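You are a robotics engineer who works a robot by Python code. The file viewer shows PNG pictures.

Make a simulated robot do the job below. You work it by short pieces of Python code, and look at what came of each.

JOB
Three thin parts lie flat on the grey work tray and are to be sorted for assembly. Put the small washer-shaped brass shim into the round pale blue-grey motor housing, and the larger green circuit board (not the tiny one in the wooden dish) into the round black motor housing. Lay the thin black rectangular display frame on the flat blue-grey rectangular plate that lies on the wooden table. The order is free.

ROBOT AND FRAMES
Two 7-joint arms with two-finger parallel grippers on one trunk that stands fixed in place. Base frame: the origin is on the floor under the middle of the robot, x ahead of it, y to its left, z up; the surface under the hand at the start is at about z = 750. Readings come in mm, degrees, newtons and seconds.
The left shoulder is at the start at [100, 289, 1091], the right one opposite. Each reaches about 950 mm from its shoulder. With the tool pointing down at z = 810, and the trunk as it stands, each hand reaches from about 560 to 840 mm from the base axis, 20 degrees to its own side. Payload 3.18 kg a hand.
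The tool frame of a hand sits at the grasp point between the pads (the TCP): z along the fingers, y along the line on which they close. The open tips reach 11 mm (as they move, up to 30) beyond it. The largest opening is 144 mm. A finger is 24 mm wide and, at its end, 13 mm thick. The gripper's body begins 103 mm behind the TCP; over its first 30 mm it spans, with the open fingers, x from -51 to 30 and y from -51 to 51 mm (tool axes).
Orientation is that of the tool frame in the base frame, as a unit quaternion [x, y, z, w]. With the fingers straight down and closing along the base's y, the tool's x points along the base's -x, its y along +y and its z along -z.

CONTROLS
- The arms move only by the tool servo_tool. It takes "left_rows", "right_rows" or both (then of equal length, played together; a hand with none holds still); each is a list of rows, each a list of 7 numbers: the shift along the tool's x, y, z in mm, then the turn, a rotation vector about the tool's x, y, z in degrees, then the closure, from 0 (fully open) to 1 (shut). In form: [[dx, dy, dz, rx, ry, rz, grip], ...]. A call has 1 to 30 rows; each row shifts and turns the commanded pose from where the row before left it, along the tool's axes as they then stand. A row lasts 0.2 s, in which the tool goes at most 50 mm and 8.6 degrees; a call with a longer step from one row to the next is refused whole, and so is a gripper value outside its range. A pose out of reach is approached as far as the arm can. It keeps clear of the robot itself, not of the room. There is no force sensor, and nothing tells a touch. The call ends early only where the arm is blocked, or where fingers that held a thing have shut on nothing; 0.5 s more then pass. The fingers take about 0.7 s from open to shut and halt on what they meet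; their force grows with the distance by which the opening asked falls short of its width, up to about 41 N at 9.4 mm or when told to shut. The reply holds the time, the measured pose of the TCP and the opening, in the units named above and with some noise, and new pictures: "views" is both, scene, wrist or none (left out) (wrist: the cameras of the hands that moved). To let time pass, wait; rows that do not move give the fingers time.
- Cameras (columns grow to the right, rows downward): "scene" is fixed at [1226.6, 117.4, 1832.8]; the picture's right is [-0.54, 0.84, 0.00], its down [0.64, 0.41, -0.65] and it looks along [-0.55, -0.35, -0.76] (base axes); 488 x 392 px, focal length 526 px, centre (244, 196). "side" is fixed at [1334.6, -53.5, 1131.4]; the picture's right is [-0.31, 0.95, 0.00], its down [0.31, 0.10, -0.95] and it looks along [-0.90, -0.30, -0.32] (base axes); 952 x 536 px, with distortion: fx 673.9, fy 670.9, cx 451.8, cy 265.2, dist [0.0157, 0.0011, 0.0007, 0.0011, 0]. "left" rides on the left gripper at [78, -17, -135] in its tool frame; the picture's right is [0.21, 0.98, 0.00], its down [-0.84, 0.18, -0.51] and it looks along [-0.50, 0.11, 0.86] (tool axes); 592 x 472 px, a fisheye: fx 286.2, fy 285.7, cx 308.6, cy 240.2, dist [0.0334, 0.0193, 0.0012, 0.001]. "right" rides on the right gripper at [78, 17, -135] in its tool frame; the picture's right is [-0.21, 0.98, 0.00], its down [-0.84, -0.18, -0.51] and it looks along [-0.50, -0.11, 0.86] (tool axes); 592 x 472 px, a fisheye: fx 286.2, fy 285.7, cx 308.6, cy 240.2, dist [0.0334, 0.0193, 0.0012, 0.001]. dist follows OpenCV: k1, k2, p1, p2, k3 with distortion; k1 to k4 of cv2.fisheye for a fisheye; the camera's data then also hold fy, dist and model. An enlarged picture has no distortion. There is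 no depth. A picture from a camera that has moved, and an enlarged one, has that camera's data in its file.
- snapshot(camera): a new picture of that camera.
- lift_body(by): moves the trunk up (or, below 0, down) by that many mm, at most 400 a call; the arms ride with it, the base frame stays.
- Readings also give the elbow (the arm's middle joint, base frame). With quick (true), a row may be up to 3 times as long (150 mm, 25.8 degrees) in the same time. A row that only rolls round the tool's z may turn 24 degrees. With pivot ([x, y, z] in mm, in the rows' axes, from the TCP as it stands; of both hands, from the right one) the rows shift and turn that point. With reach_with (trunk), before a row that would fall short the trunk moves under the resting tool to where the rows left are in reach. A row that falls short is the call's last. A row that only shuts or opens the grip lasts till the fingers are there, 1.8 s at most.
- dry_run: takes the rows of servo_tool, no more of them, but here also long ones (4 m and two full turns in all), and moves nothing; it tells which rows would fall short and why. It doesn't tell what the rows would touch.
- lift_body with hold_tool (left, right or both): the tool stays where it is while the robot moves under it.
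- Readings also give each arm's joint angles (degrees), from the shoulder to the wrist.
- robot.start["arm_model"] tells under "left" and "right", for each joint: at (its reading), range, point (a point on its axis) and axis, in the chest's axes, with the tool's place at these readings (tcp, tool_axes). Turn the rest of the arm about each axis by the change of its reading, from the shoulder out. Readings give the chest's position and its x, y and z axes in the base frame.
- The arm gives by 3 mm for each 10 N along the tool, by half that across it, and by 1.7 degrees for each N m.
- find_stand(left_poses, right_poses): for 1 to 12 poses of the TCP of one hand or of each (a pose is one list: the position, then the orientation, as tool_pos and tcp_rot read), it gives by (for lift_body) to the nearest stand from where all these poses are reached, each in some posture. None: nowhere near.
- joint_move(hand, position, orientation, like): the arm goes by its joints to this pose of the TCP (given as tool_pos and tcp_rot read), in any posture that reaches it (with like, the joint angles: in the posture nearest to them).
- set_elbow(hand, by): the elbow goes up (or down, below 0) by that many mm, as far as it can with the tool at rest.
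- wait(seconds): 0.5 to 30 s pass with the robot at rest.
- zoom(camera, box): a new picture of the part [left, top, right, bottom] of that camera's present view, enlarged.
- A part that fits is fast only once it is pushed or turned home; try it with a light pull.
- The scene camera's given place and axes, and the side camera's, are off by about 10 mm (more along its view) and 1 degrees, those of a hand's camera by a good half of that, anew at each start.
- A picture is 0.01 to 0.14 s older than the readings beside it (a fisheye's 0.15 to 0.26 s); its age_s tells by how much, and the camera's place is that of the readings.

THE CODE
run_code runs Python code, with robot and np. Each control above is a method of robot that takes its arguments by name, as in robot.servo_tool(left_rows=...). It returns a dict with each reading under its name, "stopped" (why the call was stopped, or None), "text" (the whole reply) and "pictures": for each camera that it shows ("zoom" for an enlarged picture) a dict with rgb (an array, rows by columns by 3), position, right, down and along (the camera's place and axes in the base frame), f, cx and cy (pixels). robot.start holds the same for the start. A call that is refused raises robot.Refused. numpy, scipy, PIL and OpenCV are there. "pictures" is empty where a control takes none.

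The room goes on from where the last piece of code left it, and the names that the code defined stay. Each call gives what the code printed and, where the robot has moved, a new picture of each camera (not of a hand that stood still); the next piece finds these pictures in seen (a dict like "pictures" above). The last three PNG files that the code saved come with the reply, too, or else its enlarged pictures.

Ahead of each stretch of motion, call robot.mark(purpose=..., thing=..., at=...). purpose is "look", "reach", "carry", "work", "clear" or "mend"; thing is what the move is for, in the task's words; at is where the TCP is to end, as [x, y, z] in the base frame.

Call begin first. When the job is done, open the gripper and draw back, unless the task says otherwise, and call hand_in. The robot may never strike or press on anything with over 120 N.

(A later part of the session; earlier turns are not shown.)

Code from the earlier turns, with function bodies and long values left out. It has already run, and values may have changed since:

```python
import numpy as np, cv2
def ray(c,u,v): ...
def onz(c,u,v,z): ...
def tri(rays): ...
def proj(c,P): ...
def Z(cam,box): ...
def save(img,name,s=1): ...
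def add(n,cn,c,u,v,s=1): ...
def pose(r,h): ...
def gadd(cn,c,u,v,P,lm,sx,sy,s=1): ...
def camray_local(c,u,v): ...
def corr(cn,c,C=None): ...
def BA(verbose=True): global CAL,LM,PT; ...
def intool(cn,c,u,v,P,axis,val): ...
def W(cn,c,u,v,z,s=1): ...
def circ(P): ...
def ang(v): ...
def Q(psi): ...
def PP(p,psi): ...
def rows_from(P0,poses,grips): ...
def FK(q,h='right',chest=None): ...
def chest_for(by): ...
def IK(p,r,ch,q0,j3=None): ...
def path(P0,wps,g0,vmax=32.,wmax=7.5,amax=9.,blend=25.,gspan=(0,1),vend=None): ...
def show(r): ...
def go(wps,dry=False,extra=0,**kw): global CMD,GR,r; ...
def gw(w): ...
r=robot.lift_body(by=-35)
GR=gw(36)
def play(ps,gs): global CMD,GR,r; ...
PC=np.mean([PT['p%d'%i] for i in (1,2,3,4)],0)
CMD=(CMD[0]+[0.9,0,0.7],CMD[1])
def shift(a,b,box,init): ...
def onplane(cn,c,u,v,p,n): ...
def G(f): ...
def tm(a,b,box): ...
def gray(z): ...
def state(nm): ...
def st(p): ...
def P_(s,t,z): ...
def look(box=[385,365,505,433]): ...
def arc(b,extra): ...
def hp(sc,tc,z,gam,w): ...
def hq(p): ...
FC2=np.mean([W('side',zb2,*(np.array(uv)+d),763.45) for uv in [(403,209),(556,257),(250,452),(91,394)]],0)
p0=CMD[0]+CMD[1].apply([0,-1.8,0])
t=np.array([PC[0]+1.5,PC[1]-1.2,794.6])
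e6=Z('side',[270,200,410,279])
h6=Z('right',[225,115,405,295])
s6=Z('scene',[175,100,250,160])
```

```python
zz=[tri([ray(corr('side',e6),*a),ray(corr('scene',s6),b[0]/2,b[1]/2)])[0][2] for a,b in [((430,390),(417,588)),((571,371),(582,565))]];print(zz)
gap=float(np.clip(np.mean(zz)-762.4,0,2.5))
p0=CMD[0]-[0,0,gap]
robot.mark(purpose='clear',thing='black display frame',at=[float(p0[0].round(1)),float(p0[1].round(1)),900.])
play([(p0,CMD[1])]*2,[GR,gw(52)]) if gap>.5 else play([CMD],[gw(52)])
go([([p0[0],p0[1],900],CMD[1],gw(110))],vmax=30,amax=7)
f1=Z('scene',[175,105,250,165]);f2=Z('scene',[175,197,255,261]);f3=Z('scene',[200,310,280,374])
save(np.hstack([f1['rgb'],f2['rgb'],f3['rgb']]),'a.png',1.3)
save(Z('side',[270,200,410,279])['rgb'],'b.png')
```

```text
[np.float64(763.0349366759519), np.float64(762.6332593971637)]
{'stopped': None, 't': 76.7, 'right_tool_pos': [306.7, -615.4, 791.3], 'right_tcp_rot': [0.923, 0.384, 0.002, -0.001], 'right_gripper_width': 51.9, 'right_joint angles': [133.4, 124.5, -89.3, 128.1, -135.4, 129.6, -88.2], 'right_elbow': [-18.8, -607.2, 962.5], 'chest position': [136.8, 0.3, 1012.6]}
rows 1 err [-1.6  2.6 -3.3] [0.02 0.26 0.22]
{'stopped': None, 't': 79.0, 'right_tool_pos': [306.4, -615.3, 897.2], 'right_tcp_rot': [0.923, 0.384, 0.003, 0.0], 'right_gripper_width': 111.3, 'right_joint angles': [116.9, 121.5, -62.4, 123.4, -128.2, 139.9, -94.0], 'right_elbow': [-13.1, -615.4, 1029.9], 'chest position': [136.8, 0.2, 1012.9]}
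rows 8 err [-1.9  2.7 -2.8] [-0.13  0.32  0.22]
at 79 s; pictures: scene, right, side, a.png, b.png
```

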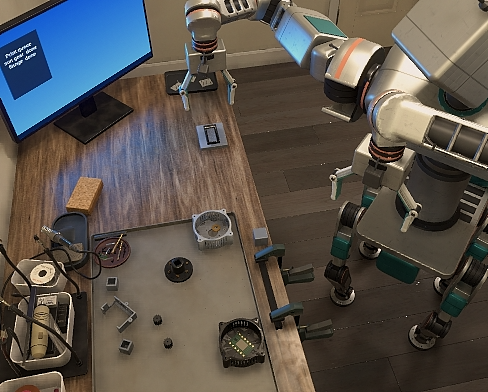

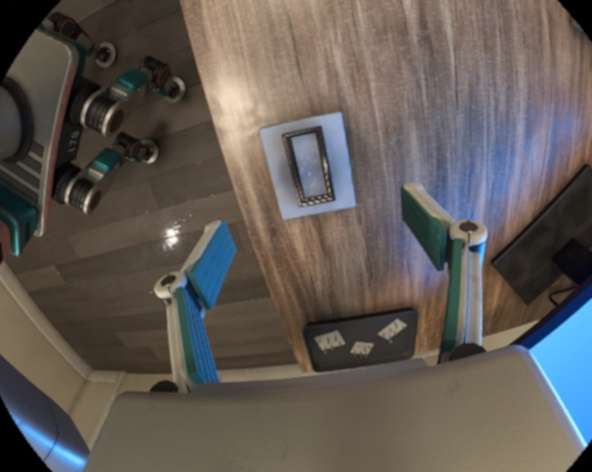

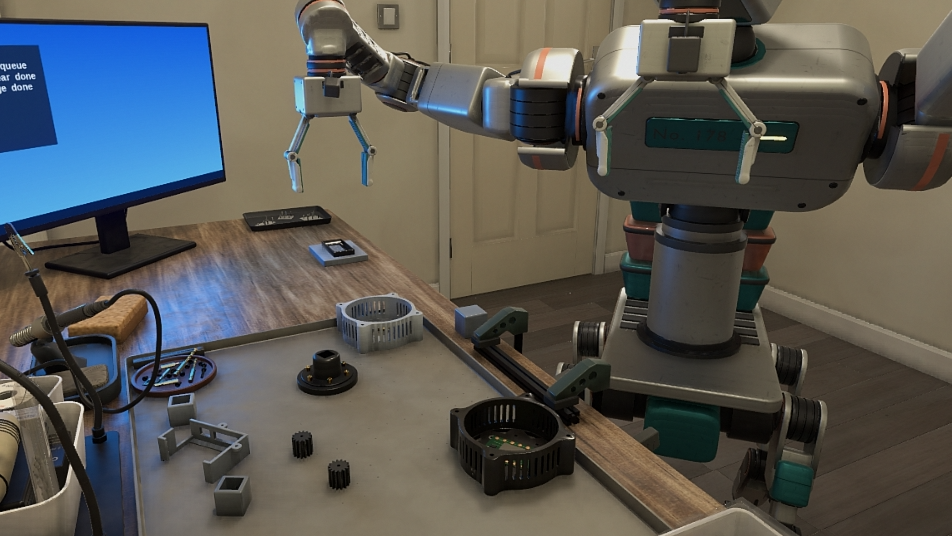

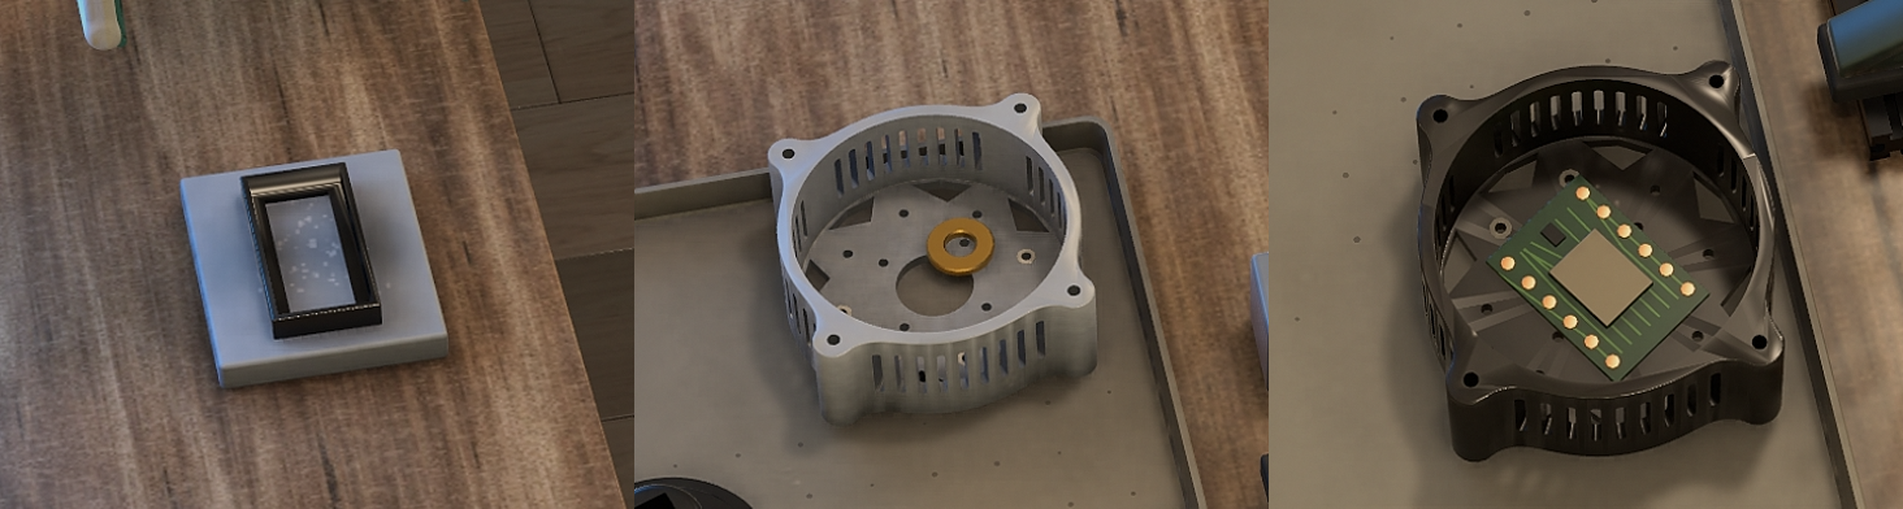

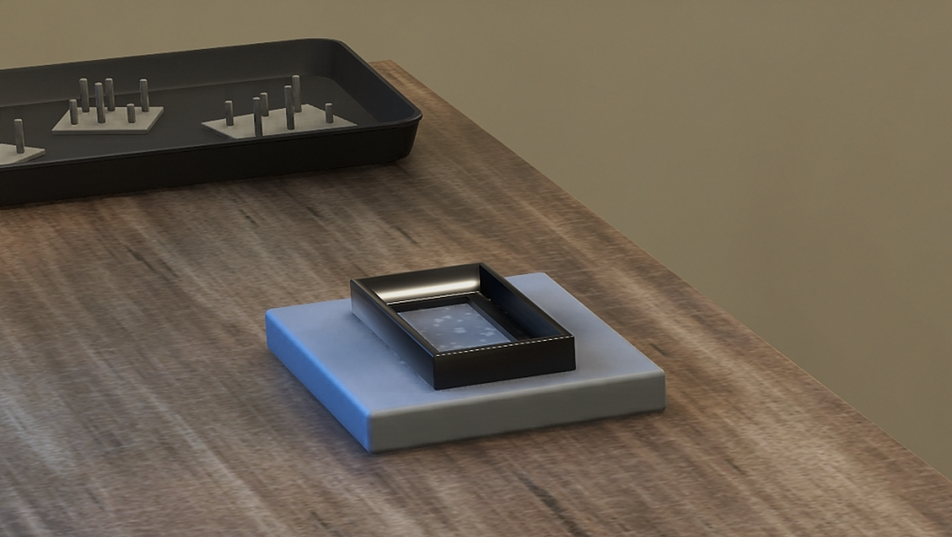

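Request:
hand_in()

```text
Handed in.
```

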